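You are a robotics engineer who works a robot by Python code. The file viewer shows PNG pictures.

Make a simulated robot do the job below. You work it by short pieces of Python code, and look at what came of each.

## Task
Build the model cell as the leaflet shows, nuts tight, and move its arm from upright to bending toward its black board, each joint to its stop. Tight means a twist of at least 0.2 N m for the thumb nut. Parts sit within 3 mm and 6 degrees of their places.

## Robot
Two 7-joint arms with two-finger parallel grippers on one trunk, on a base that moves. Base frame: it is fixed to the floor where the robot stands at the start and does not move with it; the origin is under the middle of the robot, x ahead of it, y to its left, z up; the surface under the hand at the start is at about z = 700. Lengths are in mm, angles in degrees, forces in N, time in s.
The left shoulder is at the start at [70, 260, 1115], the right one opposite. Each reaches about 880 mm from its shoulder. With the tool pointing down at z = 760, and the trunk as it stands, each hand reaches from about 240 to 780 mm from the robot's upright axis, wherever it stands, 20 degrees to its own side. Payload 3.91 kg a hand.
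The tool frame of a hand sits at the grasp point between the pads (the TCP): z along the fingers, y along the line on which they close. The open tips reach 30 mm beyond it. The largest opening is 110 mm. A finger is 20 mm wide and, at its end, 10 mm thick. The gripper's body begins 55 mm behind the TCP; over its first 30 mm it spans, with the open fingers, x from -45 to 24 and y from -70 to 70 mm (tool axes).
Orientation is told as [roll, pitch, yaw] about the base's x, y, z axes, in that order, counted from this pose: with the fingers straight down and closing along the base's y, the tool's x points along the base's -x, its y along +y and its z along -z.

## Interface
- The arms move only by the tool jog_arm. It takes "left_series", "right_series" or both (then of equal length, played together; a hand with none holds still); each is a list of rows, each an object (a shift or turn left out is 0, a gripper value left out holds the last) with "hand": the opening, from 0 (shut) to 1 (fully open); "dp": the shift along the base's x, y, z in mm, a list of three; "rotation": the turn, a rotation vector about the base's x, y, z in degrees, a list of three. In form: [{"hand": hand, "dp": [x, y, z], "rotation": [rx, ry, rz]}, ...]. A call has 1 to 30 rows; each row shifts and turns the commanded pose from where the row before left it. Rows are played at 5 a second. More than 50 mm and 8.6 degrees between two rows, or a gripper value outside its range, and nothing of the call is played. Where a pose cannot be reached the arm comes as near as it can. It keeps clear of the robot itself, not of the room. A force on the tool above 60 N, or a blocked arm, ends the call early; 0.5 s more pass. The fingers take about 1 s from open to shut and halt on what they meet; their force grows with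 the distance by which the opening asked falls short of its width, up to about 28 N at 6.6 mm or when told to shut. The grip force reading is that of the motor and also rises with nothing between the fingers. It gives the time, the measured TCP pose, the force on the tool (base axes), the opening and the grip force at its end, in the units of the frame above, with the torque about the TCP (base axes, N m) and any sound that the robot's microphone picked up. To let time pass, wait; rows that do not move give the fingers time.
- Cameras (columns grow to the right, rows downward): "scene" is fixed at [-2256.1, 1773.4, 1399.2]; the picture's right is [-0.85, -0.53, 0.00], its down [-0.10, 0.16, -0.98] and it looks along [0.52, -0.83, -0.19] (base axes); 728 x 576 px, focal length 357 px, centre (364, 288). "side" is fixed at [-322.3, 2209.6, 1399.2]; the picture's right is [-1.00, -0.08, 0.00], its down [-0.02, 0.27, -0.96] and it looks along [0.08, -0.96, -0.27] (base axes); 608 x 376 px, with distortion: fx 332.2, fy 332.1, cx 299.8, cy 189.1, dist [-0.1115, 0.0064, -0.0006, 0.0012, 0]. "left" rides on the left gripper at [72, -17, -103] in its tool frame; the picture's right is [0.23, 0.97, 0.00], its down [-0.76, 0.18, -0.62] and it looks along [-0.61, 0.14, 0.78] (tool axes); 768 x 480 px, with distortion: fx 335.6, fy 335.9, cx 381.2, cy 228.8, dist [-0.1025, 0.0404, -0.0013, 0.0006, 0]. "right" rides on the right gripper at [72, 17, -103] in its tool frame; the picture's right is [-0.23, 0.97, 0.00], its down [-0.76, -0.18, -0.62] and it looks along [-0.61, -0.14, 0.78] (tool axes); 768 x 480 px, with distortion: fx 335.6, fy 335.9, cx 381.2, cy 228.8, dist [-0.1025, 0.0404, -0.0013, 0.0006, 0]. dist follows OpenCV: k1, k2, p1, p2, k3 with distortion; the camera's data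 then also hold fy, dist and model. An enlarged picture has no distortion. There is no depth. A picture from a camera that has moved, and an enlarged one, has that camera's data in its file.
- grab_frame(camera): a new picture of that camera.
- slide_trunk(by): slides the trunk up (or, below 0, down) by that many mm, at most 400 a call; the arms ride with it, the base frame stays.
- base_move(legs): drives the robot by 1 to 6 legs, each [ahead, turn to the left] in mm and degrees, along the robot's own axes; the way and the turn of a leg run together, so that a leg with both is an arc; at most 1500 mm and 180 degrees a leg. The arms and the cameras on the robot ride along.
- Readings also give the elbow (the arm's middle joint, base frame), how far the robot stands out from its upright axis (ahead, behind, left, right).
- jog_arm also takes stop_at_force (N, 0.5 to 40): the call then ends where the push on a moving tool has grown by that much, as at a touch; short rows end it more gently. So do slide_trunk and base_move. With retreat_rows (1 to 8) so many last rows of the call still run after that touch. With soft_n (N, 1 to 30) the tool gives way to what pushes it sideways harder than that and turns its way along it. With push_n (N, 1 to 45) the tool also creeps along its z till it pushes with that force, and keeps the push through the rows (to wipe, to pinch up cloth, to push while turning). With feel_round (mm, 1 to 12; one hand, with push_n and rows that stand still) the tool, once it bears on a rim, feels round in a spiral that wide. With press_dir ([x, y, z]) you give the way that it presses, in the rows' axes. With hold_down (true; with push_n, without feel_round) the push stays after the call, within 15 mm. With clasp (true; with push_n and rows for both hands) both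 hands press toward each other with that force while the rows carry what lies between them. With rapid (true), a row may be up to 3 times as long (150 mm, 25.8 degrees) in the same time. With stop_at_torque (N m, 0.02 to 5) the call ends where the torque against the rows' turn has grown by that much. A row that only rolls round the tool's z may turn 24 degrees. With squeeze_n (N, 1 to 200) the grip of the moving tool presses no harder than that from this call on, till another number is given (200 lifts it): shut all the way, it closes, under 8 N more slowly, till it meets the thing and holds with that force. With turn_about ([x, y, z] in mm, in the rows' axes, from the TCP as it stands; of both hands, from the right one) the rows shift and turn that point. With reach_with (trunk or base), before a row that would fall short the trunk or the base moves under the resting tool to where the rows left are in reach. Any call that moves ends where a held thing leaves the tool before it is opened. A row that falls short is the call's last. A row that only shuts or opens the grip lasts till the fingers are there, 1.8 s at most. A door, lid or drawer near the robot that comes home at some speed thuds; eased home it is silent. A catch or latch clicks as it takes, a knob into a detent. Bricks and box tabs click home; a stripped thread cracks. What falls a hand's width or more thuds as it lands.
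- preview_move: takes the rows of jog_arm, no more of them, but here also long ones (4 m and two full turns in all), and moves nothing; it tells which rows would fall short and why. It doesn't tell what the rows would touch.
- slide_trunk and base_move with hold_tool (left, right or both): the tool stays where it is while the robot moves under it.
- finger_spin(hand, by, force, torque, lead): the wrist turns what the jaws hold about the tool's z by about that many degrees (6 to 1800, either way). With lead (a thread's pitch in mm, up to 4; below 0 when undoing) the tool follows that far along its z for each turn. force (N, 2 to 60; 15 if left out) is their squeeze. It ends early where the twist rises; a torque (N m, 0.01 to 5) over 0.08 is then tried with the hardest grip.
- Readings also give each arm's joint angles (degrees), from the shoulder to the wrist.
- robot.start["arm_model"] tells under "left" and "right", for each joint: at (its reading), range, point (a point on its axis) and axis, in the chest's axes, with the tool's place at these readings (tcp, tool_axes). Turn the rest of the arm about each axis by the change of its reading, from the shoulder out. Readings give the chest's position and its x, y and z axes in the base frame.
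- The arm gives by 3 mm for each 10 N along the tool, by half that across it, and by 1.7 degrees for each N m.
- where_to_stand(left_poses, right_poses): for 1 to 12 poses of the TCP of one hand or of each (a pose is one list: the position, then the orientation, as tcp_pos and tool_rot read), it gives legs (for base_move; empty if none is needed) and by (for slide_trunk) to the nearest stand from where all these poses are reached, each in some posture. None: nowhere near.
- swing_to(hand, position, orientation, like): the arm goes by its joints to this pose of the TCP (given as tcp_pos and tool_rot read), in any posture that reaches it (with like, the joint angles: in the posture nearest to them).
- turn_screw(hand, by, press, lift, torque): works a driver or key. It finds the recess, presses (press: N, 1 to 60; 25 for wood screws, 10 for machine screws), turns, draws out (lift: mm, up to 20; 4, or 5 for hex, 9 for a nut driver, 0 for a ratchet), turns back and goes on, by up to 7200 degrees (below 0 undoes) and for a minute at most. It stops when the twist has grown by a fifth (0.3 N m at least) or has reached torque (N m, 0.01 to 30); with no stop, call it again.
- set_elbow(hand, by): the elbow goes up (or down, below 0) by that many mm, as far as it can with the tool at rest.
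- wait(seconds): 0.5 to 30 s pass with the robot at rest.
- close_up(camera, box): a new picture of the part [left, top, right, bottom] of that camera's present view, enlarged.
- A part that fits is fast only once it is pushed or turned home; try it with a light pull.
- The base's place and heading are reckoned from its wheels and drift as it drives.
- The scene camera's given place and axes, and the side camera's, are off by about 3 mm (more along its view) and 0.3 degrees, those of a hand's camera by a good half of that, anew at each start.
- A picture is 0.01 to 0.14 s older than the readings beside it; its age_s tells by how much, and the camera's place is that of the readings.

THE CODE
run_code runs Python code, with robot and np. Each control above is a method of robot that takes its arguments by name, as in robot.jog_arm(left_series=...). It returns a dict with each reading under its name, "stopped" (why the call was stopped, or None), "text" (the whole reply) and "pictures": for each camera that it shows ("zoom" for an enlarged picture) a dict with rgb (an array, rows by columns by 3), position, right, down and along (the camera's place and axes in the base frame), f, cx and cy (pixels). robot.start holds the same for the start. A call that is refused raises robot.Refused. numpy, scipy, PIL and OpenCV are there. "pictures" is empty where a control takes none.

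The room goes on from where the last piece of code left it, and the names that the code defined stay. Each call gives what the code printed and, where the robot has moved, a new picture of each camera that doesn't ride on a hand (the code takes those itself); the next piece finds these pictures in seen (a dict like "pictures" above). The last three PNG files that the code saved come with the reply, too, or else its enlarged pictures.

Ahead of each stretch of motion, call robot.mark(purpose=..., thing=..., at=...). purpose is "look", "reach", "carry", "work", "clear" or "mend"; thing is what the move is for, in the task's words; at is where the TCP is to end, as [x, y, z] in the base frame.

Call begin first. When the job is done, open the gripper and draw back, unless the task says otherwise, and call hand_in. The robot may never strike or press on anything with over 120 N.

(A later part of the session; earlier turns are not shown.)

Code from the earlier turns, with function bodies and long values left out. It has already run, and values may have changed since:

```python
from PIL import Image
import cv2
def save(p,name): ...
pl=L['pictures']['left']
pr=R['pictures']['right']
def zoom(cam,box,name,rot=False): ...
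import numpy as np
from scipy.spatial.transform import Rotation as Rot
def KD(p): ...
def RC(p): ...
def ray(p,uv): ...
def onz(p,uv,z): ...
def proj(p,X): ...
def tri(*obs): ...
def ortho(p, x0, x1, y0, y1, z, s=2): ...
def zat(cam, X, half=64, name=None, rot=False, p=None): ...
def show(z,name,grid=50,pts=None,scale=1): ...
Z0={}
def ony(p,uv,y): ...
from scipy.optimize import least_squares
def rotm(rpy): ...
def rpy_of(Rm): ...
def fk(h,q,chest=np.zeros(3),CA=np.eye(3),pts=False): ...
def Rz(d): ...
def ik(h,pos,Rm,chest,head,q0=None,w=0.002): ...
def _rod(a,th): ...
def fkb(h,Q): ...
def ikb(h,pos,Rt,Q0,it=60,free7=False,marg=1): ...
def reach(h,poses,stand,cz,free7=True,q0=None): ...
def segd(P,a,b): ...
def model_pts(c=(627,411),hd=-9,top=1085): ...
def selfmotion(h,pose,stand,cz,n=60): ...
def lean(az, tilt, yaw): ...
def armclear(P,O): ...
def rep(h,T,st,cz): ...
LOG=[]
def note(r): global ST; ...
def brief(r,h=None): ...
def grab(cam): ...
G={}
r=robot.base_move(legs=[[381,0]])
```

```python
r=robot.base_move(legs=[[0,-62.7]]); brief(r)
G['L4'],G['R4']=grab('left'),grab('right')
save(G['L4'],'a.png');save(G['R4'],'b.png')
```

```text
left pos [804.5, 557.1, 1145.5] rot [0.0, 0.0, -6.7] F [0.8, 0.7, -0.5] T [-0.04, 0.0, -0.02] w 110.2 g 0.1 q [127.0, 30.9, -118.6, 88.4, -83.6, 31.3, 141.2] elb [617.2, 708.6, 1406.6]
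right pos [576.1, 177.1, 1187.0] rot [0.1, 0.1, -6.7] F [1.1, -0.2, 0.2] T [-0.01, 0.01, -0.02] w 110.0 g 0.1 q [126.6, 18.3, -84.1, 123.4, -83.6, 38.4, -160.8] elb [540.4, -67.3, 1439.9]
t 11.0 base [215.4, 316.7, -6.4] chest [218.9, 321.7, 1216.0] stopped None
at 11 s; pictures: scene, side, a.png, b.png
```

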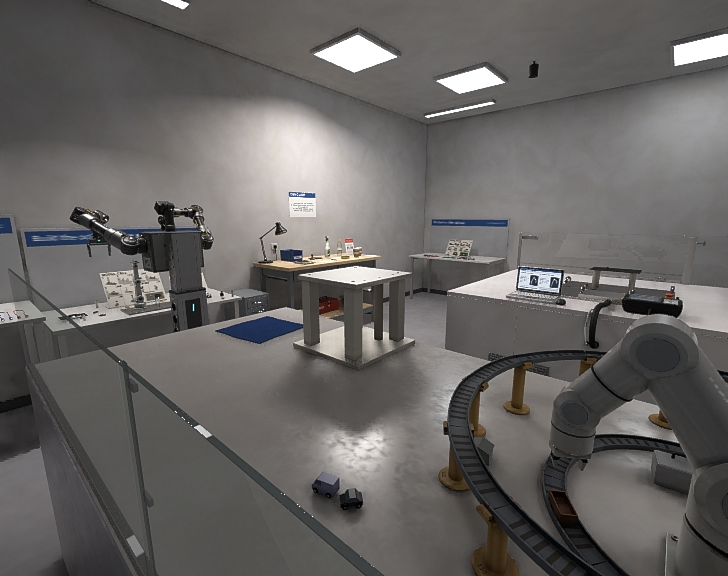

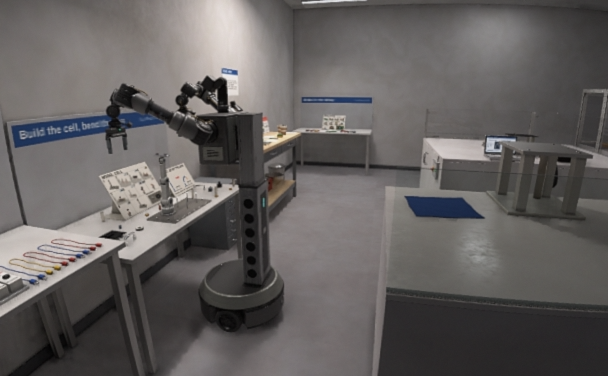

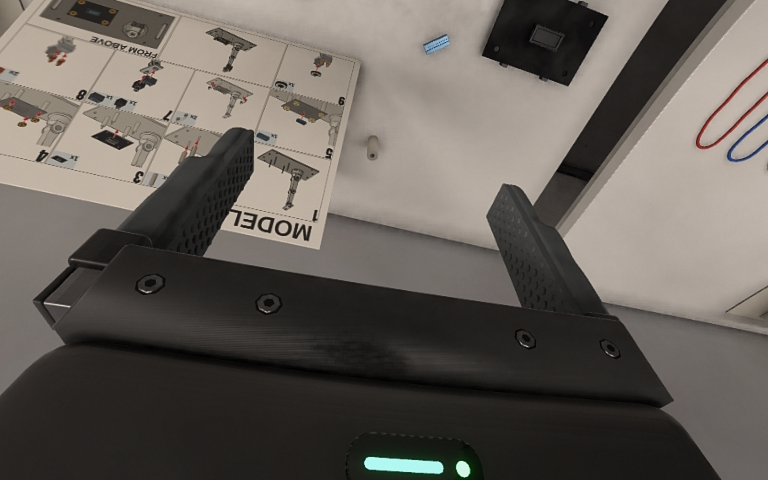

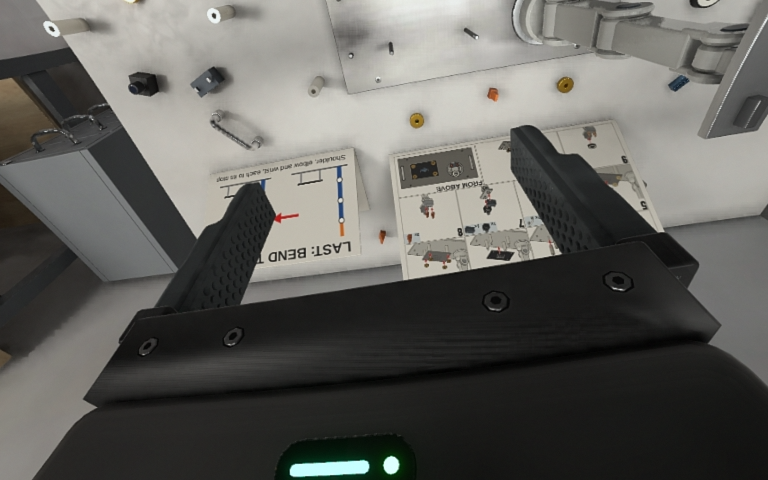

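```python
zoom('left',[105,52,195,116],'z0.png',True);
zoom('right',[400,180,470,230],'z1.png',True);
zoom('right',[455,175,535,235],'z2.png',True);
```

```text
at 11 s; pictures: z0.png, z1.png, z2.png
```

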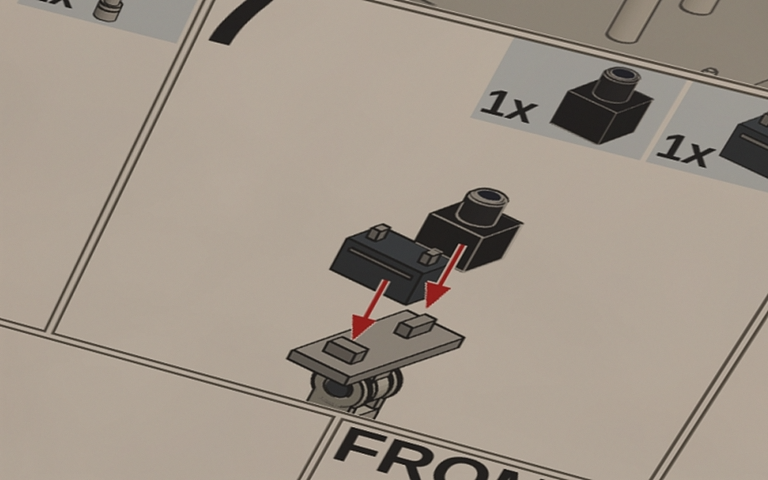

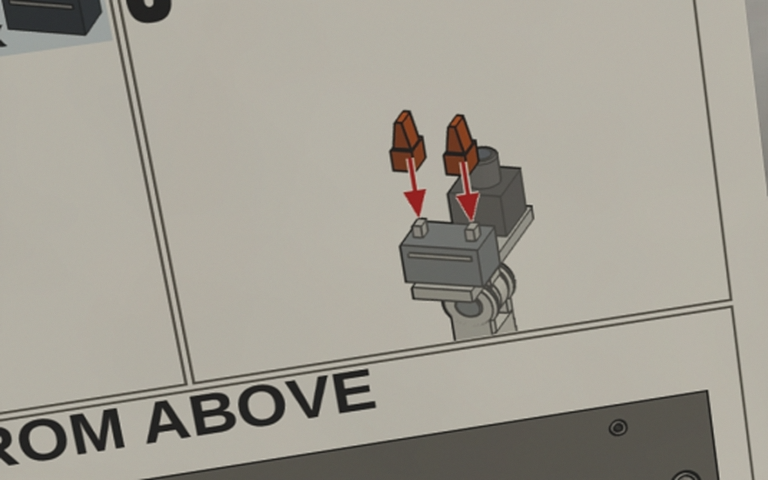

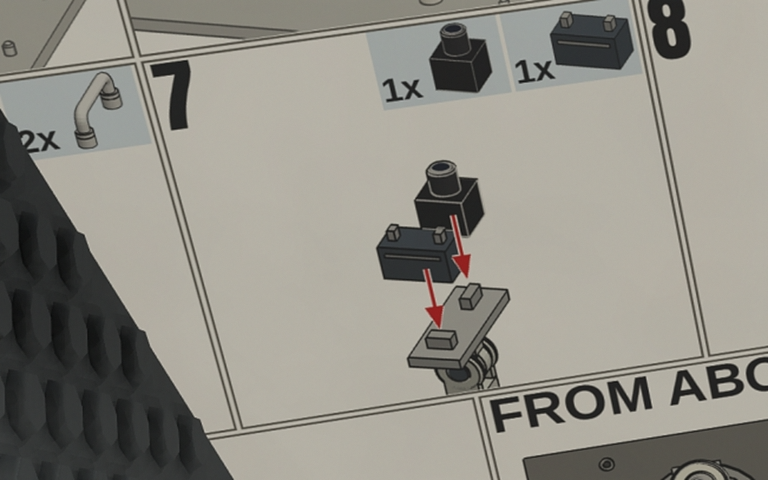

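```python
zoom('right',[435,150,485,185],'z0.png',True);
zoom('right',[215,140,400,270],'z1.png',True);
Z0['R4_cg']=zoom('right',[115,55,240,110],'z2.png');show(Z0['R4_cg'],'z2.png')
```

```text
at 11 s; pictures: z0.png, z1.png, z2.png
```

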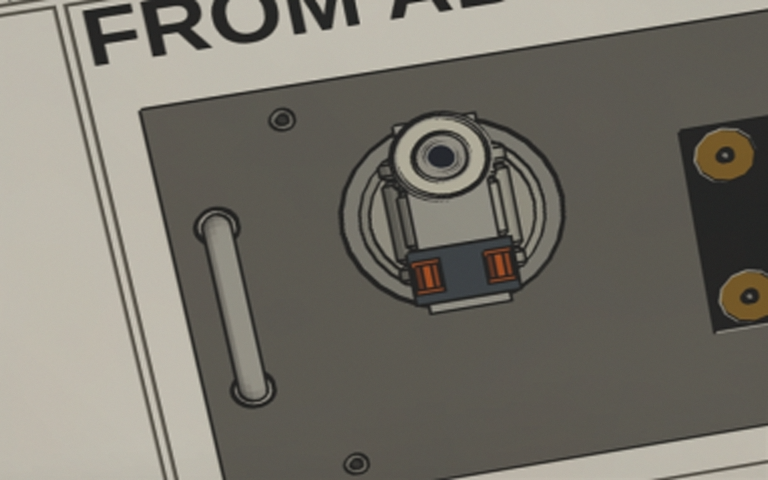

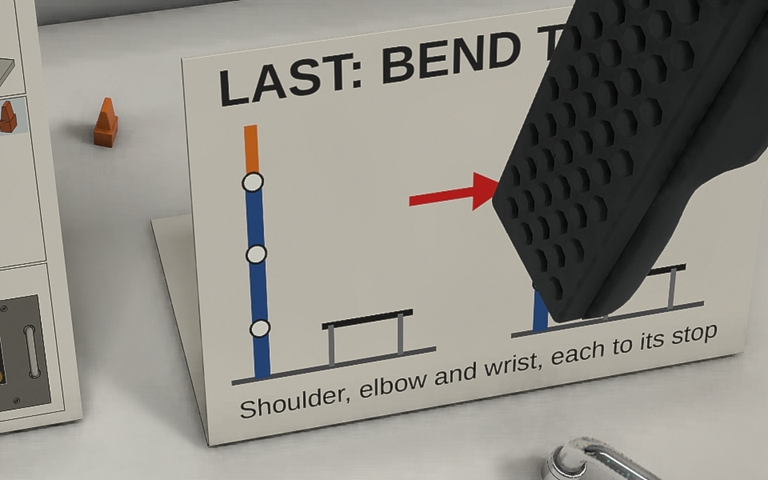

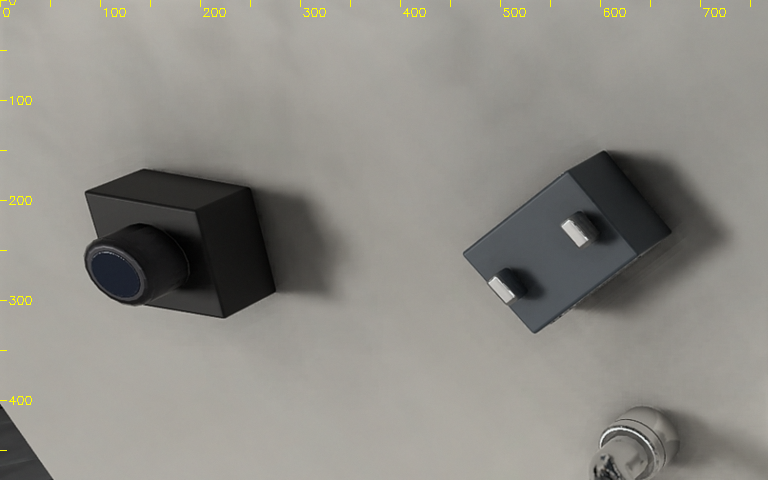

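```python
for k,p in [('L0',pl)]+[(k,G[k]) for k in('L1','L2','L3','L4')]+[('R0',pr)]+[(k,G[k]) for k in('R1','R2','R3','R4')]:
    i=int(k[1]); h='left' if k[0]=='L' else 'right'; s=LOG[i]
    Rm=rotm(s[h+'_tool_rot']); f=fk(h,s[h+'_joint angles'],np.array(s['chest position']),np.array(s['chest axes']).T)
    print(k,p['position'],'in tool',Rm.T@(p['position']-np.array(s[h+'_tcp_pos'])),'fk',f[1].T@(p['position']-f[0]),(RC(p)@Rm*100).ravel().round(1))
p=G['R4']
print('spA',onz(p,(314,93),762),'spB',onz(p,(214,16),762),'spC',onz(p,(52,29),762))
print('FR',onz(p,(392,52),790),'FL',onz(p,(477,38),790),'nut3',onz(p,(416.5,120.5),715),'nut4',onz(p,(565,85),715),'or2',onz(p,(382,237),720))
p=G['L4']; print('spD',onz(p,(372.5,156),762),'blue',onz(p,(437,44),715))
```

```text
L0 [ 484.4  283.  1150.6] in tool [  73.28  -18.4  -103.57] fk [  71.79  -19.16 -103.87] [ 22.7  97.4  -0.1 -76.1  17.7 -62.4 -60.8  14.2  78.1]
L1 [ 485.4  284.6 1248.5] in tool [  72.46  -16.9  -104.05] fk [  72.29  -16.92 -105.22] [ 22.7  97.4   0.1 -76.   17.8 -62.5 -60.9  14.1  78.1]
L2 [  39.1  559.2 1249.6] in tool [  73.24  -18.88 -104.9 ] fk [  73.29  -18.61 -103.73] [ 22.7  97.4   0.  -76.2  17.8 -62.2 -60.6  14.1  78.3]
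L3 [ 255.6  879.3 1250.4] in tool [  72.06  -16.62 -103.93] fk [  72.8   -16.87 -101.97] [ 22.7  97.4   0.  -76.2  17.8 -62.3 -60.7  14.1  78.2]
L4 [ 732.3  547.5 1248.5] in tool [  70.59  -17.96 -103.  ] fk [  72.3   -17.63 -103.05] [ 22.7  97.4  -0.2 -76.3  17.6 -62.2 -60.6  14.3  78.3]
R0 [ 299.2  -87.3 1189.2] in tool [  73.2   16.7 -102.2] fk [  72.97   14.92 -102.22] [-22.7  97.4  -0.1 -76.2 -17.8 -62.3 -60.7 -14.1  78.2]
R1 [ 298.9  -86.5 1288.6] in tool [  75.48   15.9  -102.27] fk [  74.53   16.5  -104.88] [-22.7  97.4   0.  -76.1 -17.7 -62.3 -60.7 -14.2  78.2]
R2 [ 241.   198.8 1289.6] in tool [  71.89   15.79 -102.37] fk [  72.48   15.91 -103.06] [-22.8  97.4   0.2 -76.1 -17.7 -62.4 -60.7 -14.3  78.2]
R3 [ 456.1  518.3 1290. ] in tool [  72.9    17.17 -103.2 ] fk [  73.02   18.39 -101.4 ] [-22.8  97.4   0.1 -76.2 -17.8 -62.2 -60.5 -14.2  78.3]
R4 [ 503.6  202.7 1288.2] in tool [  75.17   17.14 -101.04] fk [  75.12   17.72 -101.27] [-22.8  97.4   0.1 -76.  -17.8 -62.5 -60.8 -14.3  78.1]
spA [611.86  53.83 762.  ] spB [466.97 -29.37 762.  ] spC [ 398.44 -256.98  762.  ]
FR [592.93 186.22 790.  ] FL [613.86 299.43 790.  ] nut3 [726.3  188.22 715.  ] nut4 [748.38 442.78 715.  ] or2 [951.72  42.84 720.  ]
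spD [971.76 561.39 762.  ] blue [806.91 637.79 715.  ]
at 11 s; pictures: none, as the robot has not moved
```

```python
def nomcam(h):
    s=1 if h=='right' else -1
    al=np.array([-0.607,-0.142*s,0.782]); rt=np.array([-0.2273*s,0.9738,0]); al/=np.linalg.norm(al); rt-=al*(al@rt); rt/=np.linalg.norm(rt)
    return np.array([72.5,17.*s,-103]),np.array([rt,np.cross(al,rt),al])
HE={h:nomcam(h) for h in('left','right')}
print(HE)
def intool(p,h):
    q=dict(p); c,M=HE[h]; q['position']=c; q['right'],q['down'],q['along']=M; return q
tips=np.array([[x,y,zz] for x in(-10,10) for y in(-55,55) for zz in(30,)])
for h,n,b1,b2 in(('right','z0.png',[225,170,305,220],[490,115,570,165]),('left','z1.png',[195,118,275,168],[470,175,550,225])):
    ims=[]
    for b in(b1,b2):
        z=robot.close_up(camera=h,box=b)['pictures']['zoom']; z['rgb']=(255*(np.asarray(z['rgb'])/255.)**0.6).astype(np.uint8)
        Z0[h+'tip'+str(len(ims))]=z
        show(intool(z,h),'t.png',pts=tips); ims.append(np.array(Image.open('t.png')))
    Image.fromarray(np.hstack(ims)).save(n)
import os; os.remove('t.png')
```

```text
{'left': (array([  72.5,  -17. , -103. ]), array([[ 0.23,  0.97, -0.  ],
       [-0.76,  0.18, -0.62],
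       [-0.61,  0.14,  0.78]])), 'right': (array([  72.5,   17. , -103. ]), array([[-0.23,  0.97,  0.  ],
       [-0.76, -0.18, -0.62],
       [-0.61, -0.14,  0.78]]))}
at 11 s; pictures: z0.png, z1.png
```

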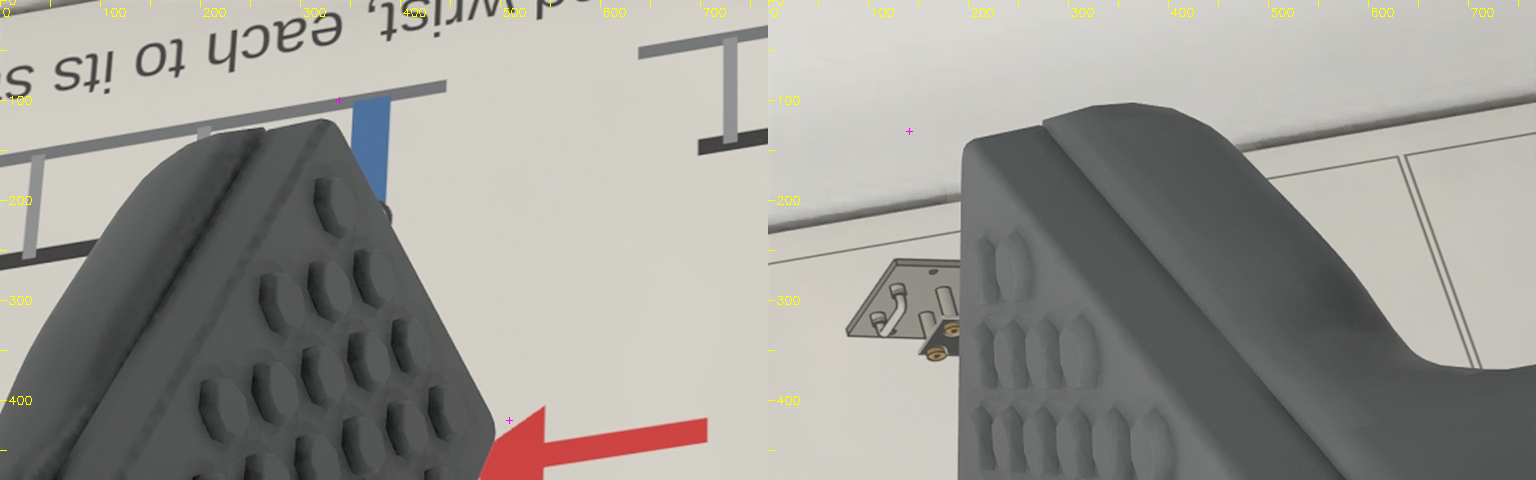

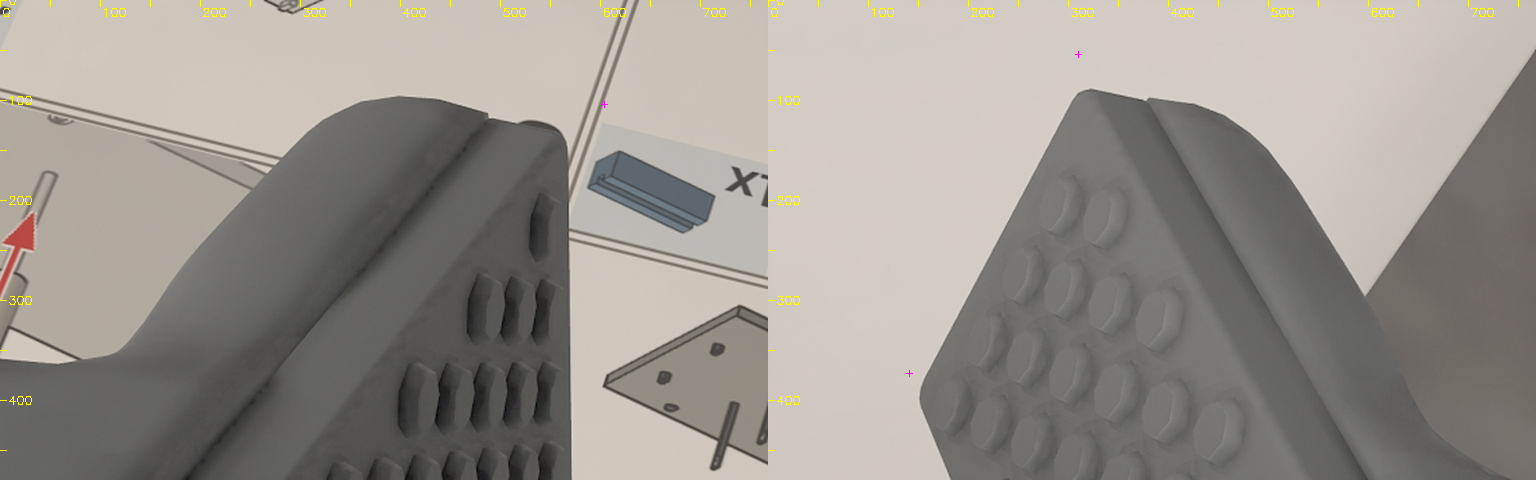

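```python
from scipy.spatial.transform import Slerp
from scipy import ndimage as ndi
from scipy.optimize import minimize
NOM={h:nomcam(h) for h in('left','right')}
HE={h:(NOM[h][0].copy(),NOM[h][1].copy()) for h in NOM}
def toolof(p,h):
    c,M=NOM[h]; T=RC(p).T@M; return np.array(p['position'])-T@c,T
def setpose(p,h,t=None,T=None):
    if 'tool' not in p: p['tool']=toolof(p,h)
    q=dict(p); q['h']=h
    if t is None: t,T=p['tool']
    c,M=HE[h]; q['position']=t+T@c; q['right'],q['down'],q['along']=M@T.T; q['tool']=(t,T); return q
def cam(h): return setpose(grab(h),h)
def cz(h,X,mm=25,p=None):
    # close-up round world point X, about +-mm wide
    if p is None: p=cam(h)
    u,v=proj(p,X); d=(np.array(X)-p['position'])@p['along']
    hh=max(20,mm*335/d*1.15); hw=hh*1.6
    b=[max(0,u-hw),max(0,v-hh),min(768,u+hw),min(480,v+hh)]
    z=robot.close_up(camera=h,box=[int(round(x)) for x in b])['pictures']['zoom']
    return setpose(z,h,*p['tool'])
def rect(z,X,mm,s=10):
    return ortho(z,X[0]-mm,X[0]+mm,X[1]-mm,X[1]+mm,X[2],s)
def gam(im,g=0.6): return (255*(np.asarray(im)/255.)**g).astype(np.uint8)
def circ(z,X,r,search=4,sign=0,s=10,dr=0.25,arc=None):
    X=np.array(X,float); mm=r*(1+dr)+search+2; im=rect(z,X,mm,s); g=ndi.gaussian_filter(gam(im).astype(float).mean(2),1.2)
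    gy,gx=np.gradient(g); a=np.linspace(0,2*np.pi,72,endpoint=False)
    if arc is not None: a=np.radians(np.linspace(arc[0],arc[1],60))   # azimuth range in the base frame
    ex,ey=-np.sin(a),-np.cos(a)
    def sc(cx,cy,rr):
        xs=cx[...,None]+rr*s*ex; ys=cy[...,None]+rr*s*ey
        v=ndi.map_coordinates(gx,[ys,xs],order=1)*ex+ndi.map_coordinates(gy,[ys,xs],order=1)*ey
        v=np.abs(v) if sign==0 else np.maximum(v*sign,0)
        return np.sqrt(v+1e-6).mean(-1)
    c0=mm*s; o=np.arange(-search*s,search*s+1,2.); CX,CY=np.meshgrid(c0+o,c0+o); best=(-1,)
    for rr in r*np.linspace(1-dr,1+dr,9 if dr else 1):
        v=sc(CX,CY,rr); i=v.argmax()
        if v.flat[i]>best[0]: best=(v.flat[i],CX.flat[i],CY.flat[i],rr)
    x0=np.array([best[1],best[2],best[3]*s])
    res=minimize(lambda x:-sc(np.array([x[0]]),np.array([x[1]]),x[2]/s if dr else r)[0],x0,method='Nelder-Mead',options={'initial_simplex':x0+np.r_[np.zeros((1,3)),np.eye(3)]})
    cx,cy,rr=res.x
    if not dr: rr=r*s
    P=np.array([X[0]+mm-cy/s,X[1]+mm-cx/s,X[2]]); im=gam(im,.8).copy()
    for e1,e2 in zip(ex[::3],ey[::3]): cv2.circle(im,(int(round(cx+rr*e1)),int(round(cy+rr*e2))),1,(255,0,255),-1)
    return P,rr/s,cv2.resize(im,(220,220),interpolation=cv2.INTER_AREA)
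def sheet(ims,name,n=5):
    H=max(i.shape[0] for i in ims);W=max(i.shape[1] for i in ims);rows=(len(ims)+n-1)//n
    o=np.zeros((rows*H,min(n,len(ims))*W,3),np.uint8)
    for k,i in enumerate(ims): o[k//n*H:k//n*H+i.shape[0],k%n*W:k%n*W+i.shape[1]]=i
    Image.fromarray(o).save(name)
OBS=[]; VIEWS=[]
def measure(h,feats,name='m.png',search=4,keep=True,p=None):
    p=p or cam(h); ims=[]; out={}
    if keep: VIEWS.append((h,p['tool'],len(LOG)-1))
    for k,f in feats.items():
        X,r=f[0],f[1]; sign=f[2] if len(f)>2 else 0
        u,v=proj(p,X)
        if not(6<u<762 and 6<v<474): continue
        z=cz(h,X,r+search+4,p); P,rr,im=circ(z,X,r,search,sign,dr=f[3] if len(f)>3 else .2); cv2.putText(im,k,(4,16),0,.6,(0,255,255),2); ims.append(im); out[k]=P
        d=RC(z)@(P-z['position']); 
        if keep: OBS.append((len(VIEWS)-1,k,d[:2]/d[2],rr/d[2]))
        print(k,P,'r %.2f'%rr)
    sheet(ims,name); return out
CMD={}
def sync(h,vertical=False):
    R_=rotm(ST[h+'_tool_rot']); 
    if vertical: R_=rotm([0,0,ST[h+'_tool_rot'][2]])
    CMD[h]=[np.array(ST[h+'_tcp_pos'],float),R_]
def plan(h,wps,step=42,rstep=8.3,ease=True,blend=25):
    # wps: (pos, R or None[, unwrapped extra]) ; rounded corners, eased ends
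    P=[CMD[h][0]];Rs=[CMD[h][1]]
    for w in wps: P.append(np.array(w[0],float)); Rs.append(Rs[-1] if w[1] is None else w[1])
    pts=[P[0]];rs=[Rs[0]]
    for i in range(len(P)-1):
        rv=Rot.from_matrix(Rs[i+1]@Rs[i].T).as_rotvec(); n=max(2,int(max(np.linalg.norm(P[i+1]-P[i]),np.degrees(np.linalg.norm(rv))*step/rstep)))
        for k in range(1,n+1): pts.append(P[i]+(P[i+1]-P[i])*k/n); rs.append(Rot.from_rotvec(rv*k/n).as_matrix()@Rs[i])
    pts=np.array(pts)
    if blend and len(P)>2:
        b=min(blend,len(pts)//2-1); pad=np.r_[2*pts[0]-pts[b:0:-1],pts,2*pts[-1]-pts[-2:-b-2:-1]]
        pts=np.stack([np.convolve(pad[:,j],np.ones(2*b+1)/(2*b+1),'valid') for j in range(3)],1)
    rr=Rot.from_matrix(np.array(rs)); ds=np.maximum(np.linalg.norm(np.diff(pts,axis=0),axis=1)/step,np.degrees((rr[1:]*rr[:-1].inv()).magnitude())/rstep)+1e-9
    S=np.r_[0,np.cumsum(ds)]; n=int(np.ceil(S[-1]+(1.0 if ease and S[-1]>1 else 0)))
    w=np.ones(max(n,1))
    if ease and n>2: w[0]=w[-1]=.5
    s=np.cumsum(w)/w.sum()*S[-1]; s[-1]=S[-1]
    pp=np.stack([np.interp(s,S,pts[:,j]) for j in range(3)],1); RR=Slerp(S,rr)(s).as_matrix()
    rows=[];p0,r0=CMD[h]
    for p,r_ in zip(pp,RR):
        rows.append({'dp':[float(x) for x in p-p0],'rotation':[float(x) for x in np.degrees(Rot.from_matrix(r_@r0.T).as_rotvec())]}); p0,r0=p,r_
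    return rows
def apply(h,rows):
    for r_ in rows:
        CMD[h][0]=CMD[h][0]+np.array(r_.get('dp',[0,0,0])); CMD[h][1]=Rot.from_rotvec(np.radians(r_.get('rotation',[0,0,0]))).as_matrix()@CMD[h][1]
def jog(h,rows,quiet=False,**kw):
    for i in range(0,len(rows),30):
        r=robot.jog_arm(**{h+'_series':rows[i:i+30]},**kw); note(r); apply(h,rows[i:i+30])
        err=np.array(r[h+'_tcp_pos'])-CMD[h][0]
        if not quiet or r['stopped']: LOG.pop(); brief(r,h); print('  off cmd',err)
        if r['stopped']: sync(h); break
    return r
def go(h,wps,hand=None,check=True,pk={},**kw):
    rows=plan(h,wps,**pk)
    if hand is not None: rows[0]['hand']=hand/110
    if check:
        t=robot.preview_move(**{h+'_series':rows[:30]})['text']
        if 'every row is in reach' not in t: print('PREVIEW',t); return None
    return jog(h,rows,**kw)
def Y(yaw): return rotm([0,0,yaw])
sync('left',True);sync('right',True)
F0={'FR':((593,186,790),2.6,-1),'FL':((614,299,790),2.6,-1),'spA':((612,54,762),3.7,1),'spB':((467,-29,762),3.7,1),'spC':((398,-257,762),3.7,1),'nut3':((726,188,715),13,1),'nut4':((748,443,715),13,1),'sFR':(tuple(onz(G['R4'],(378,80),717)),5),'pFR':(tuple(onz(G['R4'],(350,56),725)),3)}
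m=measure('right',F0)
```

```text
FR [594.14 185.17 790.  ] r 1.98
FL [613.24 299.26 790.  ] r 1.99
spA [609.44  53.91 762.  ] r 3.54
spB [466.63 -29.31 762.  ] r 3.52
spC [ 398.34 -257.36  762.  ] r 3.52
nut3 [727.94 188.45 715.  ] r 12.50
nut4 [750.19 444.72 715.  ] r 12.51
sFR [638.21 148.94 717.  ] r 5.02
pFR [587.96 121.86 725.  ] r 2.51
at 11 s; pictures: m.png
```

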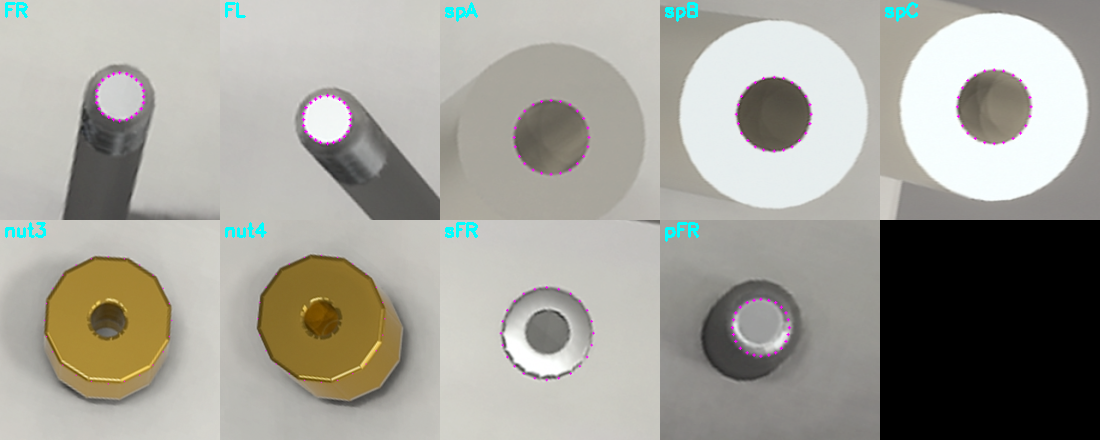

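```python
robot.mark(purpose='reach',thing='spacer',at=[610,54,767])
r=go('right',[((594,112,1000),Y(-100))],hand=48)
F1=dict(F0); F1.update({'FR':((594,185,790),2,-1),'FL':((613,299,790),2,-1),'NR':((525,196,790),2,-1),'NL':((544,310,790),2,-1),'spA':((610,54,762),3.5,1),'spB':((467,-29,762),3.5,1),'spC':((398,-257,762),3.5,1),'nut3':((728,188,715),12.5,1),'nut4':((750,444,715),12.5,1),'nut1':((445,30,715),12.5,1),'nut2':((393,-152,715),12.5,1),'sFR':((638,149,717),5),'pFR':((588,122,725),2,-1),'pNR':((511,134,725),2,-1),'sNR':((474,175,717),5)})
p=cam('right'); show(p,'a.png',pts=[f[0] for f in F1.values()])
m=measure('right',F1,p=p)
```

```text
right pos [593.5, 110.0, 999.1] rot [0.0, 0.2, -99.7] F [-0.6, -0.2, -0.6] T [-0.01, -0.01, 0.01] w 48.2 g 0.1 q [113.9, 24.1, -111.6, 131.9, -66.9, 8.8, -71.3] elb [571.7, -111.6, 1349.8]
t 13.9 base [215.4, 316.7, -6.3] chest [218.5, 321.2, 1214.5] stopped None
["right joints allow a turn about the tool's z of: [240.0, -100.0]"]
  off cmd [-0.5 -2.  -0.9]
spA [611.05  49.78 762.  ] r 3.57
spB [467.78 -24.57 762.  ] r 2.67
spC [ 395.79 -256.97  762.  ] r 2.92
pFR [589.93 117.95 725.  ] r 2.54
NR [526.55 193.   790.  ] r 1.98
nut1 [445.6   25.69 715.  ] r 12.05
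nut2 [ 393.76 -156.92  715.  ] r 14.04
pNR [512.3  130.72 725.  ] r 2.51
sNR [473.76 172.46 717.  ] r 5.03
at 14 s; pictures: scene, side, a.png, m.png
```

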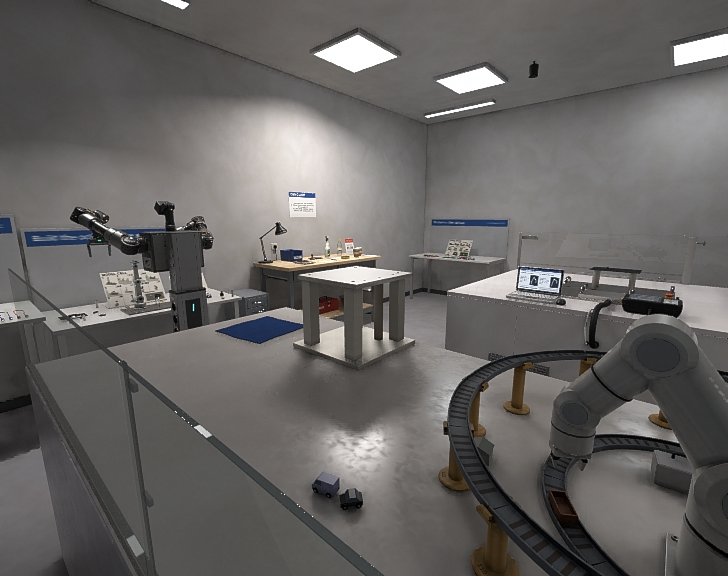

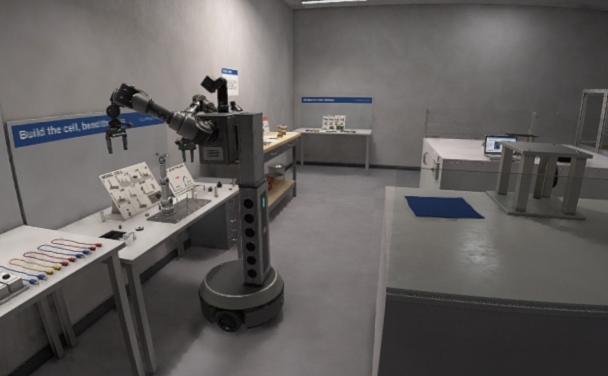

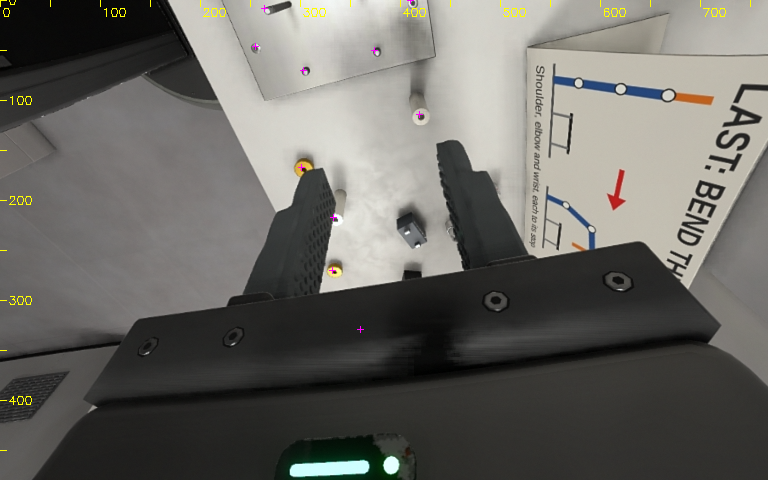

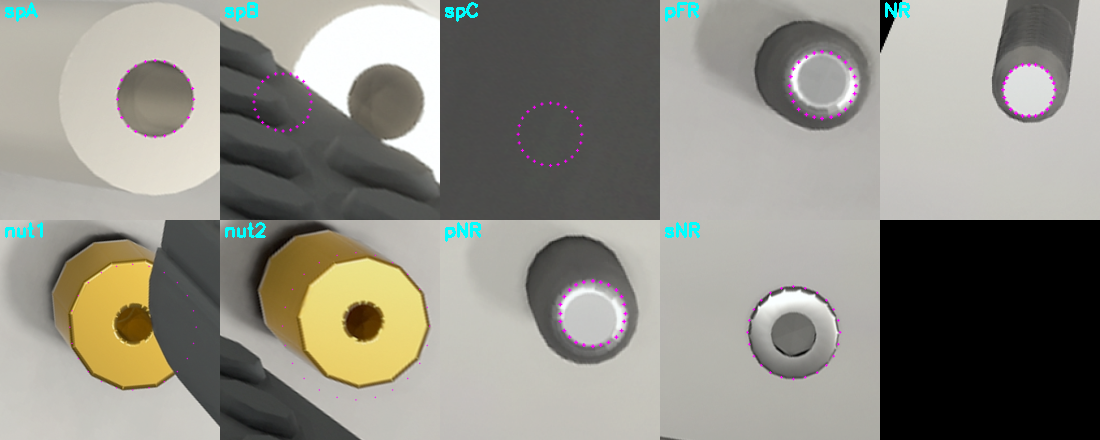

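```python
def drop(*ks):
    v=len(VIEWS)-1
    OBS[:]=[o for o in OBS if not(o[0]==v and o[1] in ks)]
drop('spB','spC','nut1','nut2')
r=go('right',[((611,51,835),Y(-190))])
F1.update({'spA':((611,51,762),3.5,1),'pFR':((589,119,725),2.5,-1),'pNR':((512,131,725),2.5,-1),'NR':((526,193,790),2,-1),'sNR':((474,173,717),5),'nut1':((446,26,715),12.5,1),'spB':((468,-33,762),3.5,1)})
p=cam('right'); show(p,'a.png',pts=[f[0] for f in F1.values()])
m=measure('right',F1,p=p,search=5)
```

```text
right pos [609.3, 51.0, 835.5] rot [0.3, 0.1, 170.0] F [-0.2, 0.0, 0.9] T [-0.02, 0.02, -0.02] w 48.2 g 0.0 q [92.5, 30.3, -121.0, 118.7, -62.8, -11.9, -1.6] elb [576.6, -150.8, 1212.7]
t 16.8 base [215.4, 316.7, -6.3] chest [218.5, 321.3, 1212.0] stopped None
["right joints allow a turn about the tool's z of: [170.0, -170.0]"]
  off cmd [-1.7  0.   0.5]
FR [593.35 179.88 790.  ] r 1.49
FL [615.5  294.05 790.  ] r 1.71
spA [606.07  51.06 762.  ] r 2.80
spB [472.78 -37.27 762.  ] r 4.24
nut3 [729.53 182.74 715.  ] r 12.95
sFR [639.15 141.65 717.  ] r 3.36
pFR [593.04 112.68 725.  ] r 0.34
NR [521.45 197.41 790.  ] r 1.56
NL [545.06 312.57 790.  ] r 1.28
nut1 [447.22  25.53 715.  ] r 10.69
nut2 [ 394.96 -156.95  715.  ] r 10.11
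pNR [513.72 126.34 725.  ] r 2.61
sNR [475.29 167.95 717.  ] r 4.79
at 17 s; pictures: scene, side, a.png, m.png
```

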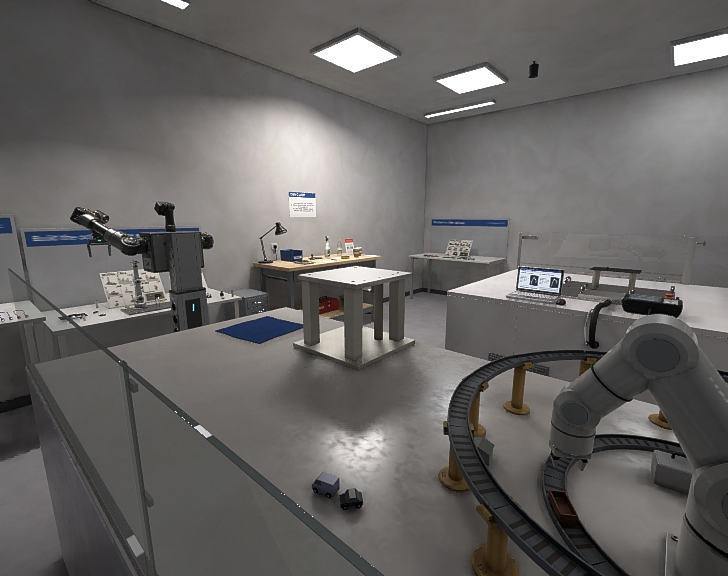

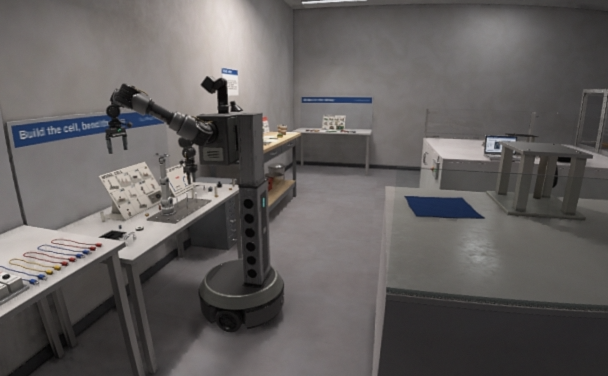

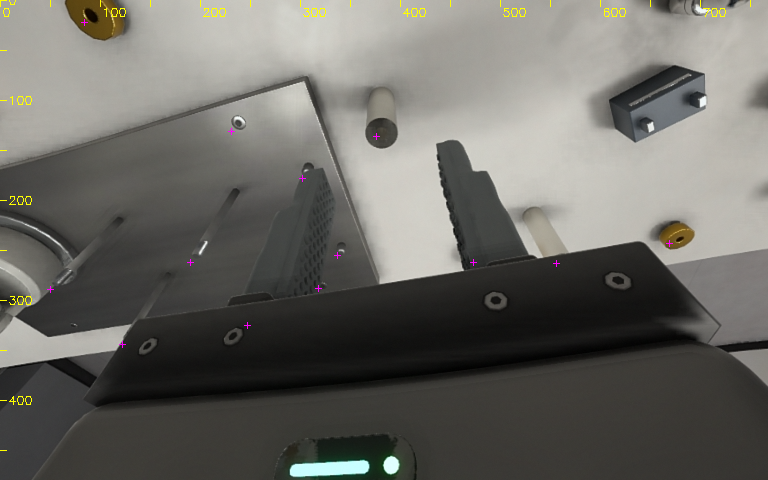

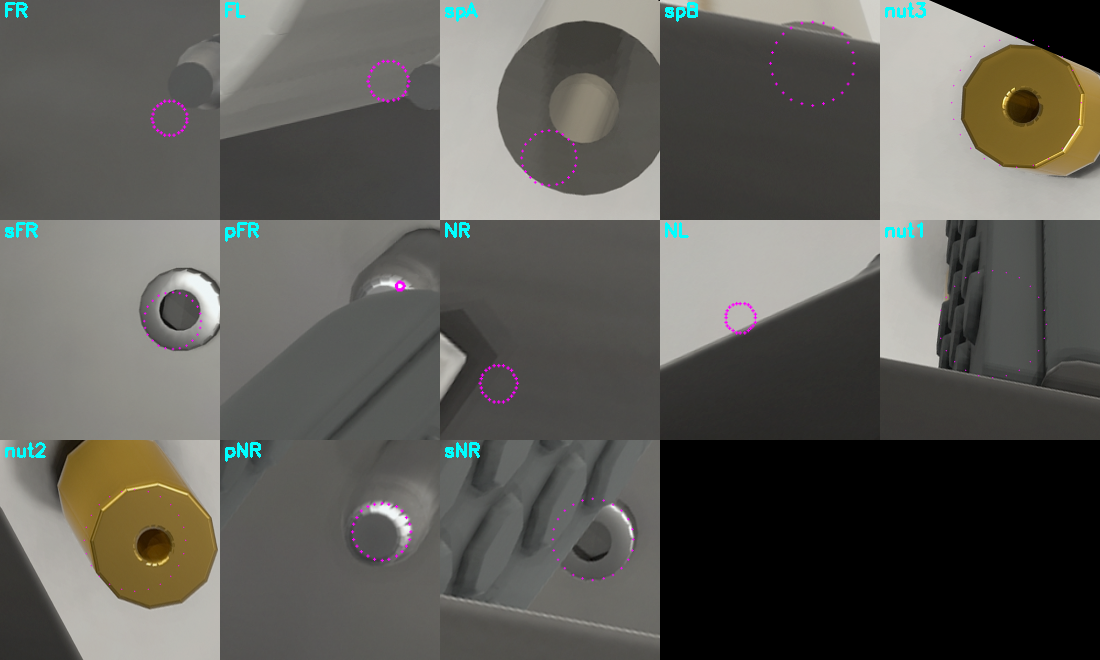

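```python
drop(*F1.keys()); VIEWS.pop()
F2={'FR':((595.5,177.5,790),2,0),'FL':((614.5,289.7,790),2,0),'spA':((611.2,47.7,762),3.5,-1),'nut3':((729,182,715),12.3,1,.05),'sFR':((640,140.5,717),5,0,.08),'pNR':((513.7,126.3,725),2.5,-1),'nut2':((393.5,-156,715),12.3,0,.05)}
m=measure('right',F2,p=p,search=1.5)
def BA(h,obs=None,views=None,prior=None,verbose=True):
    obs=[o for o in OBS if VIEWS[o[0]][0]==h and (views is None or o[0] in views)]
    ks=sorted({o[1] for o in obs if sum(q[1]==o[1] for q in obs)>1}); obs=[o for o in obs if o[1] in ks]; vs=sorted({o[0] for o in obs})
    c0,M0=NOM[h]
    def campose(x,v):
        t,T=VIEWS[v][1]; d=x[6+6*vs.index(v):][:6]; T=Rot.from_rotvec(np.radians(d[3:])).as_matrix()@T; t=t+d[:3]
        M=M0@Rot.from_rotvec(np.radians(x[3:6])).as_matrix().T
        return t+T@(c0+x[:3]),M@T.T
    n0=6+6*len(vs); x=np.zeros(n0+3*len(ks))
    for i,k in enumerate(ks):
        A=np.zeros((3,3));b=np.zeros(3)
        for o in obs:
            if o[1]==k:
                c,M=campose(x,o[0]); d=M.T@np.r_[o[2],1]; d/=np.linalg.norm(d); P=np.eye(3)-np.outer(d,d); A+=P; b+=P@c
        x[n0+3*i:][:3]=np.linalg.solve(A,b)
    def f(x,parts=False):
        cp={v:campose(x,v) for v in vs}; e=[]
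        for o in obs:
            c,M=cp[o[0]]; d=M@(x[n0+3*ks.index(o[1]):][:3]-c); e+=list((d[:2]/d[2]-o[2])*d[2]/0.2)
        if parts: return np.array(e).reshape(-1,2)*.2
        pr_=list(x[:3]/1.7)+list(x[3:6]/0.25)+list((x[6:n0].reshape(-1,6)/np.array([.7,.7,.7,.1,.1,.1])).ravel())
        ex=prior(x,{k:x[n0+3*i:][:3] for i,k in enumerate(ks)}) if prior else []
        return np.r_[e,pr_,ex]
    s=least_squares(f,x,loss='soft_l1',f_scale=2); x=s.x; C=np.sqrt(np.diag(np.linalg.inv(s.jac.T@s.jac)))
    pts={k:x[n0+3*i:][:3] for i,k in enumerate(ks)}
    if verbose:
        print('HE',x[:6],'+-',C[:6]); print('views',x[6:n0].reshape(-1,6))
        for i,k in enumerate(ks): print(k,pts[k],'+-',C[n0+3*i:][:3], 'res',[round(float(np.linalg.norm(e)),2) for e,o in zip(f(x,True),obs) if o[1]==k])
    return x[:6],pts,{v:campose(x,v) for v in vs}
he,PT,cp=BA('right')
```

```text
FR [596.19 178.06 790.  ] r 1.94
FL [614.99 290.6  790.  ] r 1.96
spA [611.19  47.57 762.  ] r 3.54
nut3 [728.7  181.47 715.  ] r 12.35
sFR [640.38 140.79 717.  ] r 4.80
pNR [513.66 126.33 725.  ] r 2.61
nut2 [ 394.93 -157.53  715.  ] r 12.31
HE [-0.49 -0.62 -0.    0.22  0.    0.01] +- [0.9  1.01 1.7  0.14 0.11 0.24]
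views [[-0.14 -0.44  0.26 -0.07  0.01 -0.02]
 [ 0.58  0.18 -0.21  0.01 -0.04  0.03]
 [-0.42  0.25 -0.04  0.    0.01 -0.01]]
FL [613.47 295.92 788.88] +- [1.01 0.93 2.21] res [0.01, 0.01]
FR [594.44 181.63 788.59] +- [0.65 0.68 2.1 ] res [0.0, 0.0]
nut3 [728.45 184.5  713.83] +- [0.93 1.01 2.39] res [0.03, 0.02]
pFR [588.36 117.64 722.42] +- [0.59 0.75 2.63] res [0.05, 0.05]
pNR [509.7  130.28 720.98] +- [0.77 0.74 2.4 ] res [0.03, 0.03]
sFR [639.07 144.69 713.52] +- [0.67 0.75 2.37] res [0.0, 0.0]
spA [609.84  49.45 760.37] +- [0.61 0.68 2.26] res [0.1, 0.11, 0.03]
at 17 s; pictures: m.png
```

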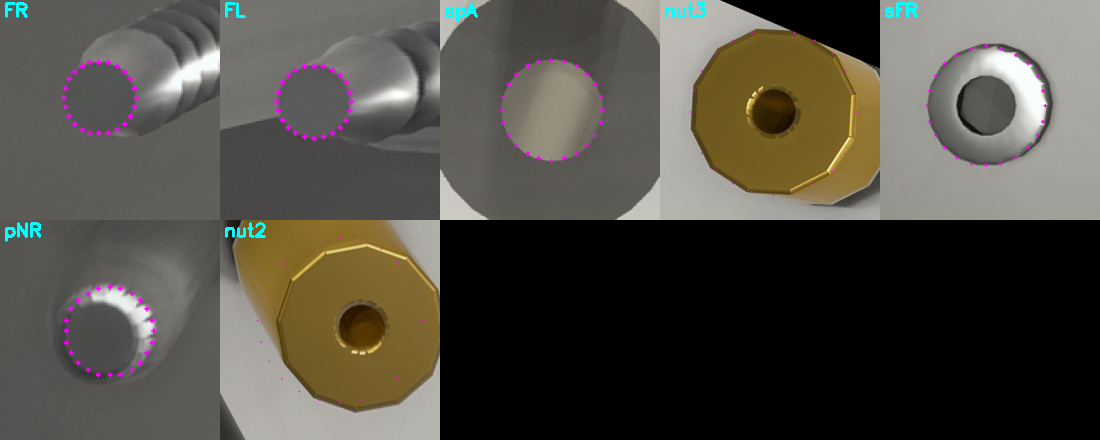

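```python
drop('nut2')
def fix(h,p): CMD[h][0]=np.array(p['tool'][0],float).copy()
def sethe(h,he):
    HE[h]=(NOM[h][0]+he[:3],NOM[h][1]@Rot.from_rotvec(np.radians(he[3:6])).as_matrix().T)
sethe('right',he); p=cam('right'); fix('right',p)
X,_,_=circ(cz('right',(611,48,760.5),12,p),(611,48,760.5),3.5,3,-1); print(X)
rows=plan('right',[((X[0],X[1],767),None)],step=30)+[{'hand':0}]
r=jog('right',rows)
p=cam('right'); show(p,'a.png')
m=measure('right',{'spA':((X[0],X[1],760.5),3.5,0),'spAo':((X[0],X[1],760.5),9,0,.05),'sFR':((639,144,714),5,0,.08),'nut3':((728.5,184,714),12.3,1,.05)},p=p,search=3)
print(p['tool'])
```

```text
[610.34  49.17 760.5 ]
right pos [611.1, 51.9, 768.0] rot [0.3, 0.0, 170.2] F [-0.1, 0.4, 0.1] T [-0.01, 0.01, 0.0] w 0.1 g 21.0 q [83.7, 28.7, -122.4, 110.5, -58.3, -16.9, -8.2] elb [576.6, -141.3, 1159.7]
t 18.7 base [215.4, 316.7, -6.3] chest [218.4, 321.1, 1211.9] stopped None
["right joints allow a turn about the tool's z of: [180.0, -170.0]"]
  off cmd [0.76 2.73 1.  ]
spA [613.39  52.19 760.5 ] r 3.26
spAo [610.27  47.41 760.5 ] r 9.53
sFR [638.44 145.29 714.  ] r 4.89
(array([609.35,  51.65, 766.92]), array([[ 0.99, -0.17, -0.  ],
       [-0.17, -0.99, -0.01],
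       [-0.  ,  0.01, -1.  ]]))
at 19 s; pictures: scene, side, a.png, m.png
```

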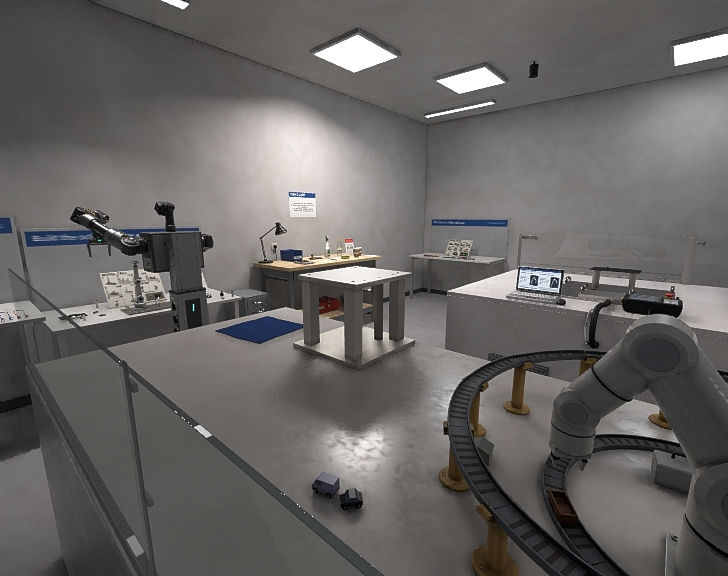

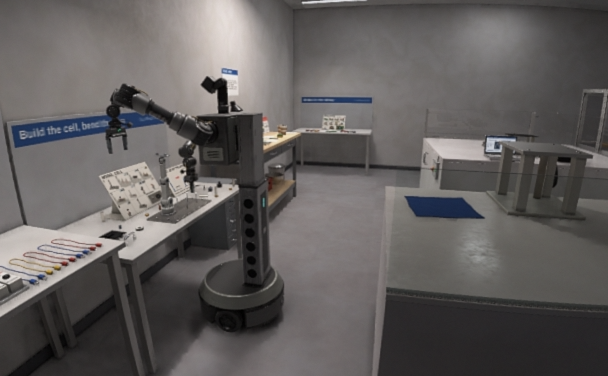

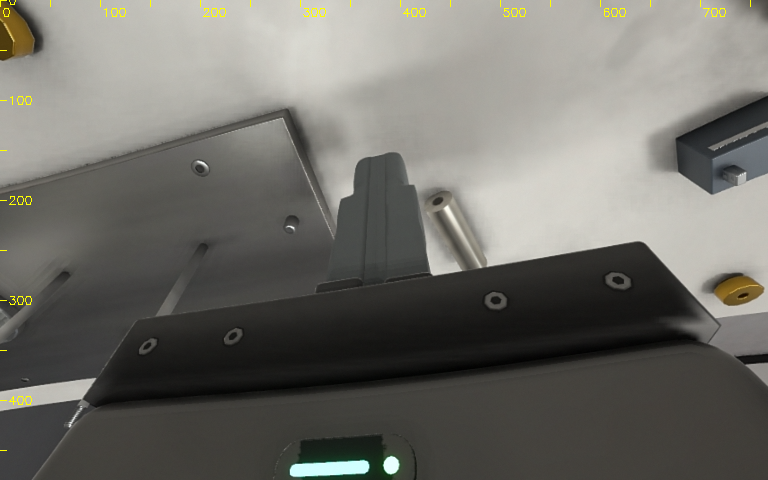

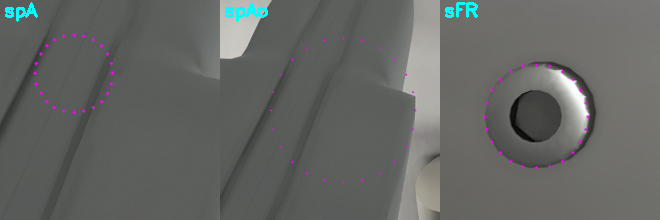

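```python
drop('spA','spAo','sFR'); VIEWS.pop()
p2=cam('right'); print(onz(p,(438,201),712),onz(p,(478,262),712))
z=robot.close_up(camera='right',box=[330,130,530,280])['pictures']['zoom']; z=setpose(z,'right'); show(z,'a.png'); Zly=z
zoom('side',[175,180,225,210],'b.png')
print(ST['text'])
print(np.abs(np.asarray(p2['rgb']).astype(int)-np.asarray(p['rgb']))[180:270,420:500].mean())
```

```text
[567.47  35.19 712.  ] [510.62  24.67 712.  ]
time: 18.7
left_tcp_pos: [805.6, 556.4, 1146.0]
left_tool_rot: [0.0, 0.0, -6.6]
left_force: [0.3, -0.9, 0.0]
left_ft_torque: [0.03, -0.02, -0.04]
left_grip_width: 110.2
left_grasp_force: 0.0
left_joint angles: [127.3, 30.8, -118.6, 88.1, -83.9, 31.6, 140.9]
left_elbow: [614.2, 706.0, 1406.3]
right_tcp_pos: [611.1, 51.9, 768.0]
right_tool_rot: [0.3, 0.0, 170.2]
right_force: [-0.1, 0.4, 0.1]
right_ft_torque: [-0.01, 0.01, 0.0]
right_grip_width: 0.1
right_grasp_force: 21.0
right_joint angles: [83.7, 28.7, -122.4, 110.5, -58.3, -16.9, -8.2]
right_elbow: [576.6, -141.3, 1159.7]
right joints allow a turn about the tool's z of: [180.0, -170.0]
trunk travel left (down, up): [-726.0, 214.0]
robot x, y, heading: [215.4, 316.7, -6.3]
stands out: [610.0, 284.0, 513.0, 496.0]
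chest position: [218.4, 321.1, 1211.9]
chest axes: [[0.9933, -0.1155, -0.0002], [0.1155, 0.9933, 0.0], [0.0002, 0.0, 1.0]]
9.574814814814815
at 19 s; pictures: a.png, b.png
```

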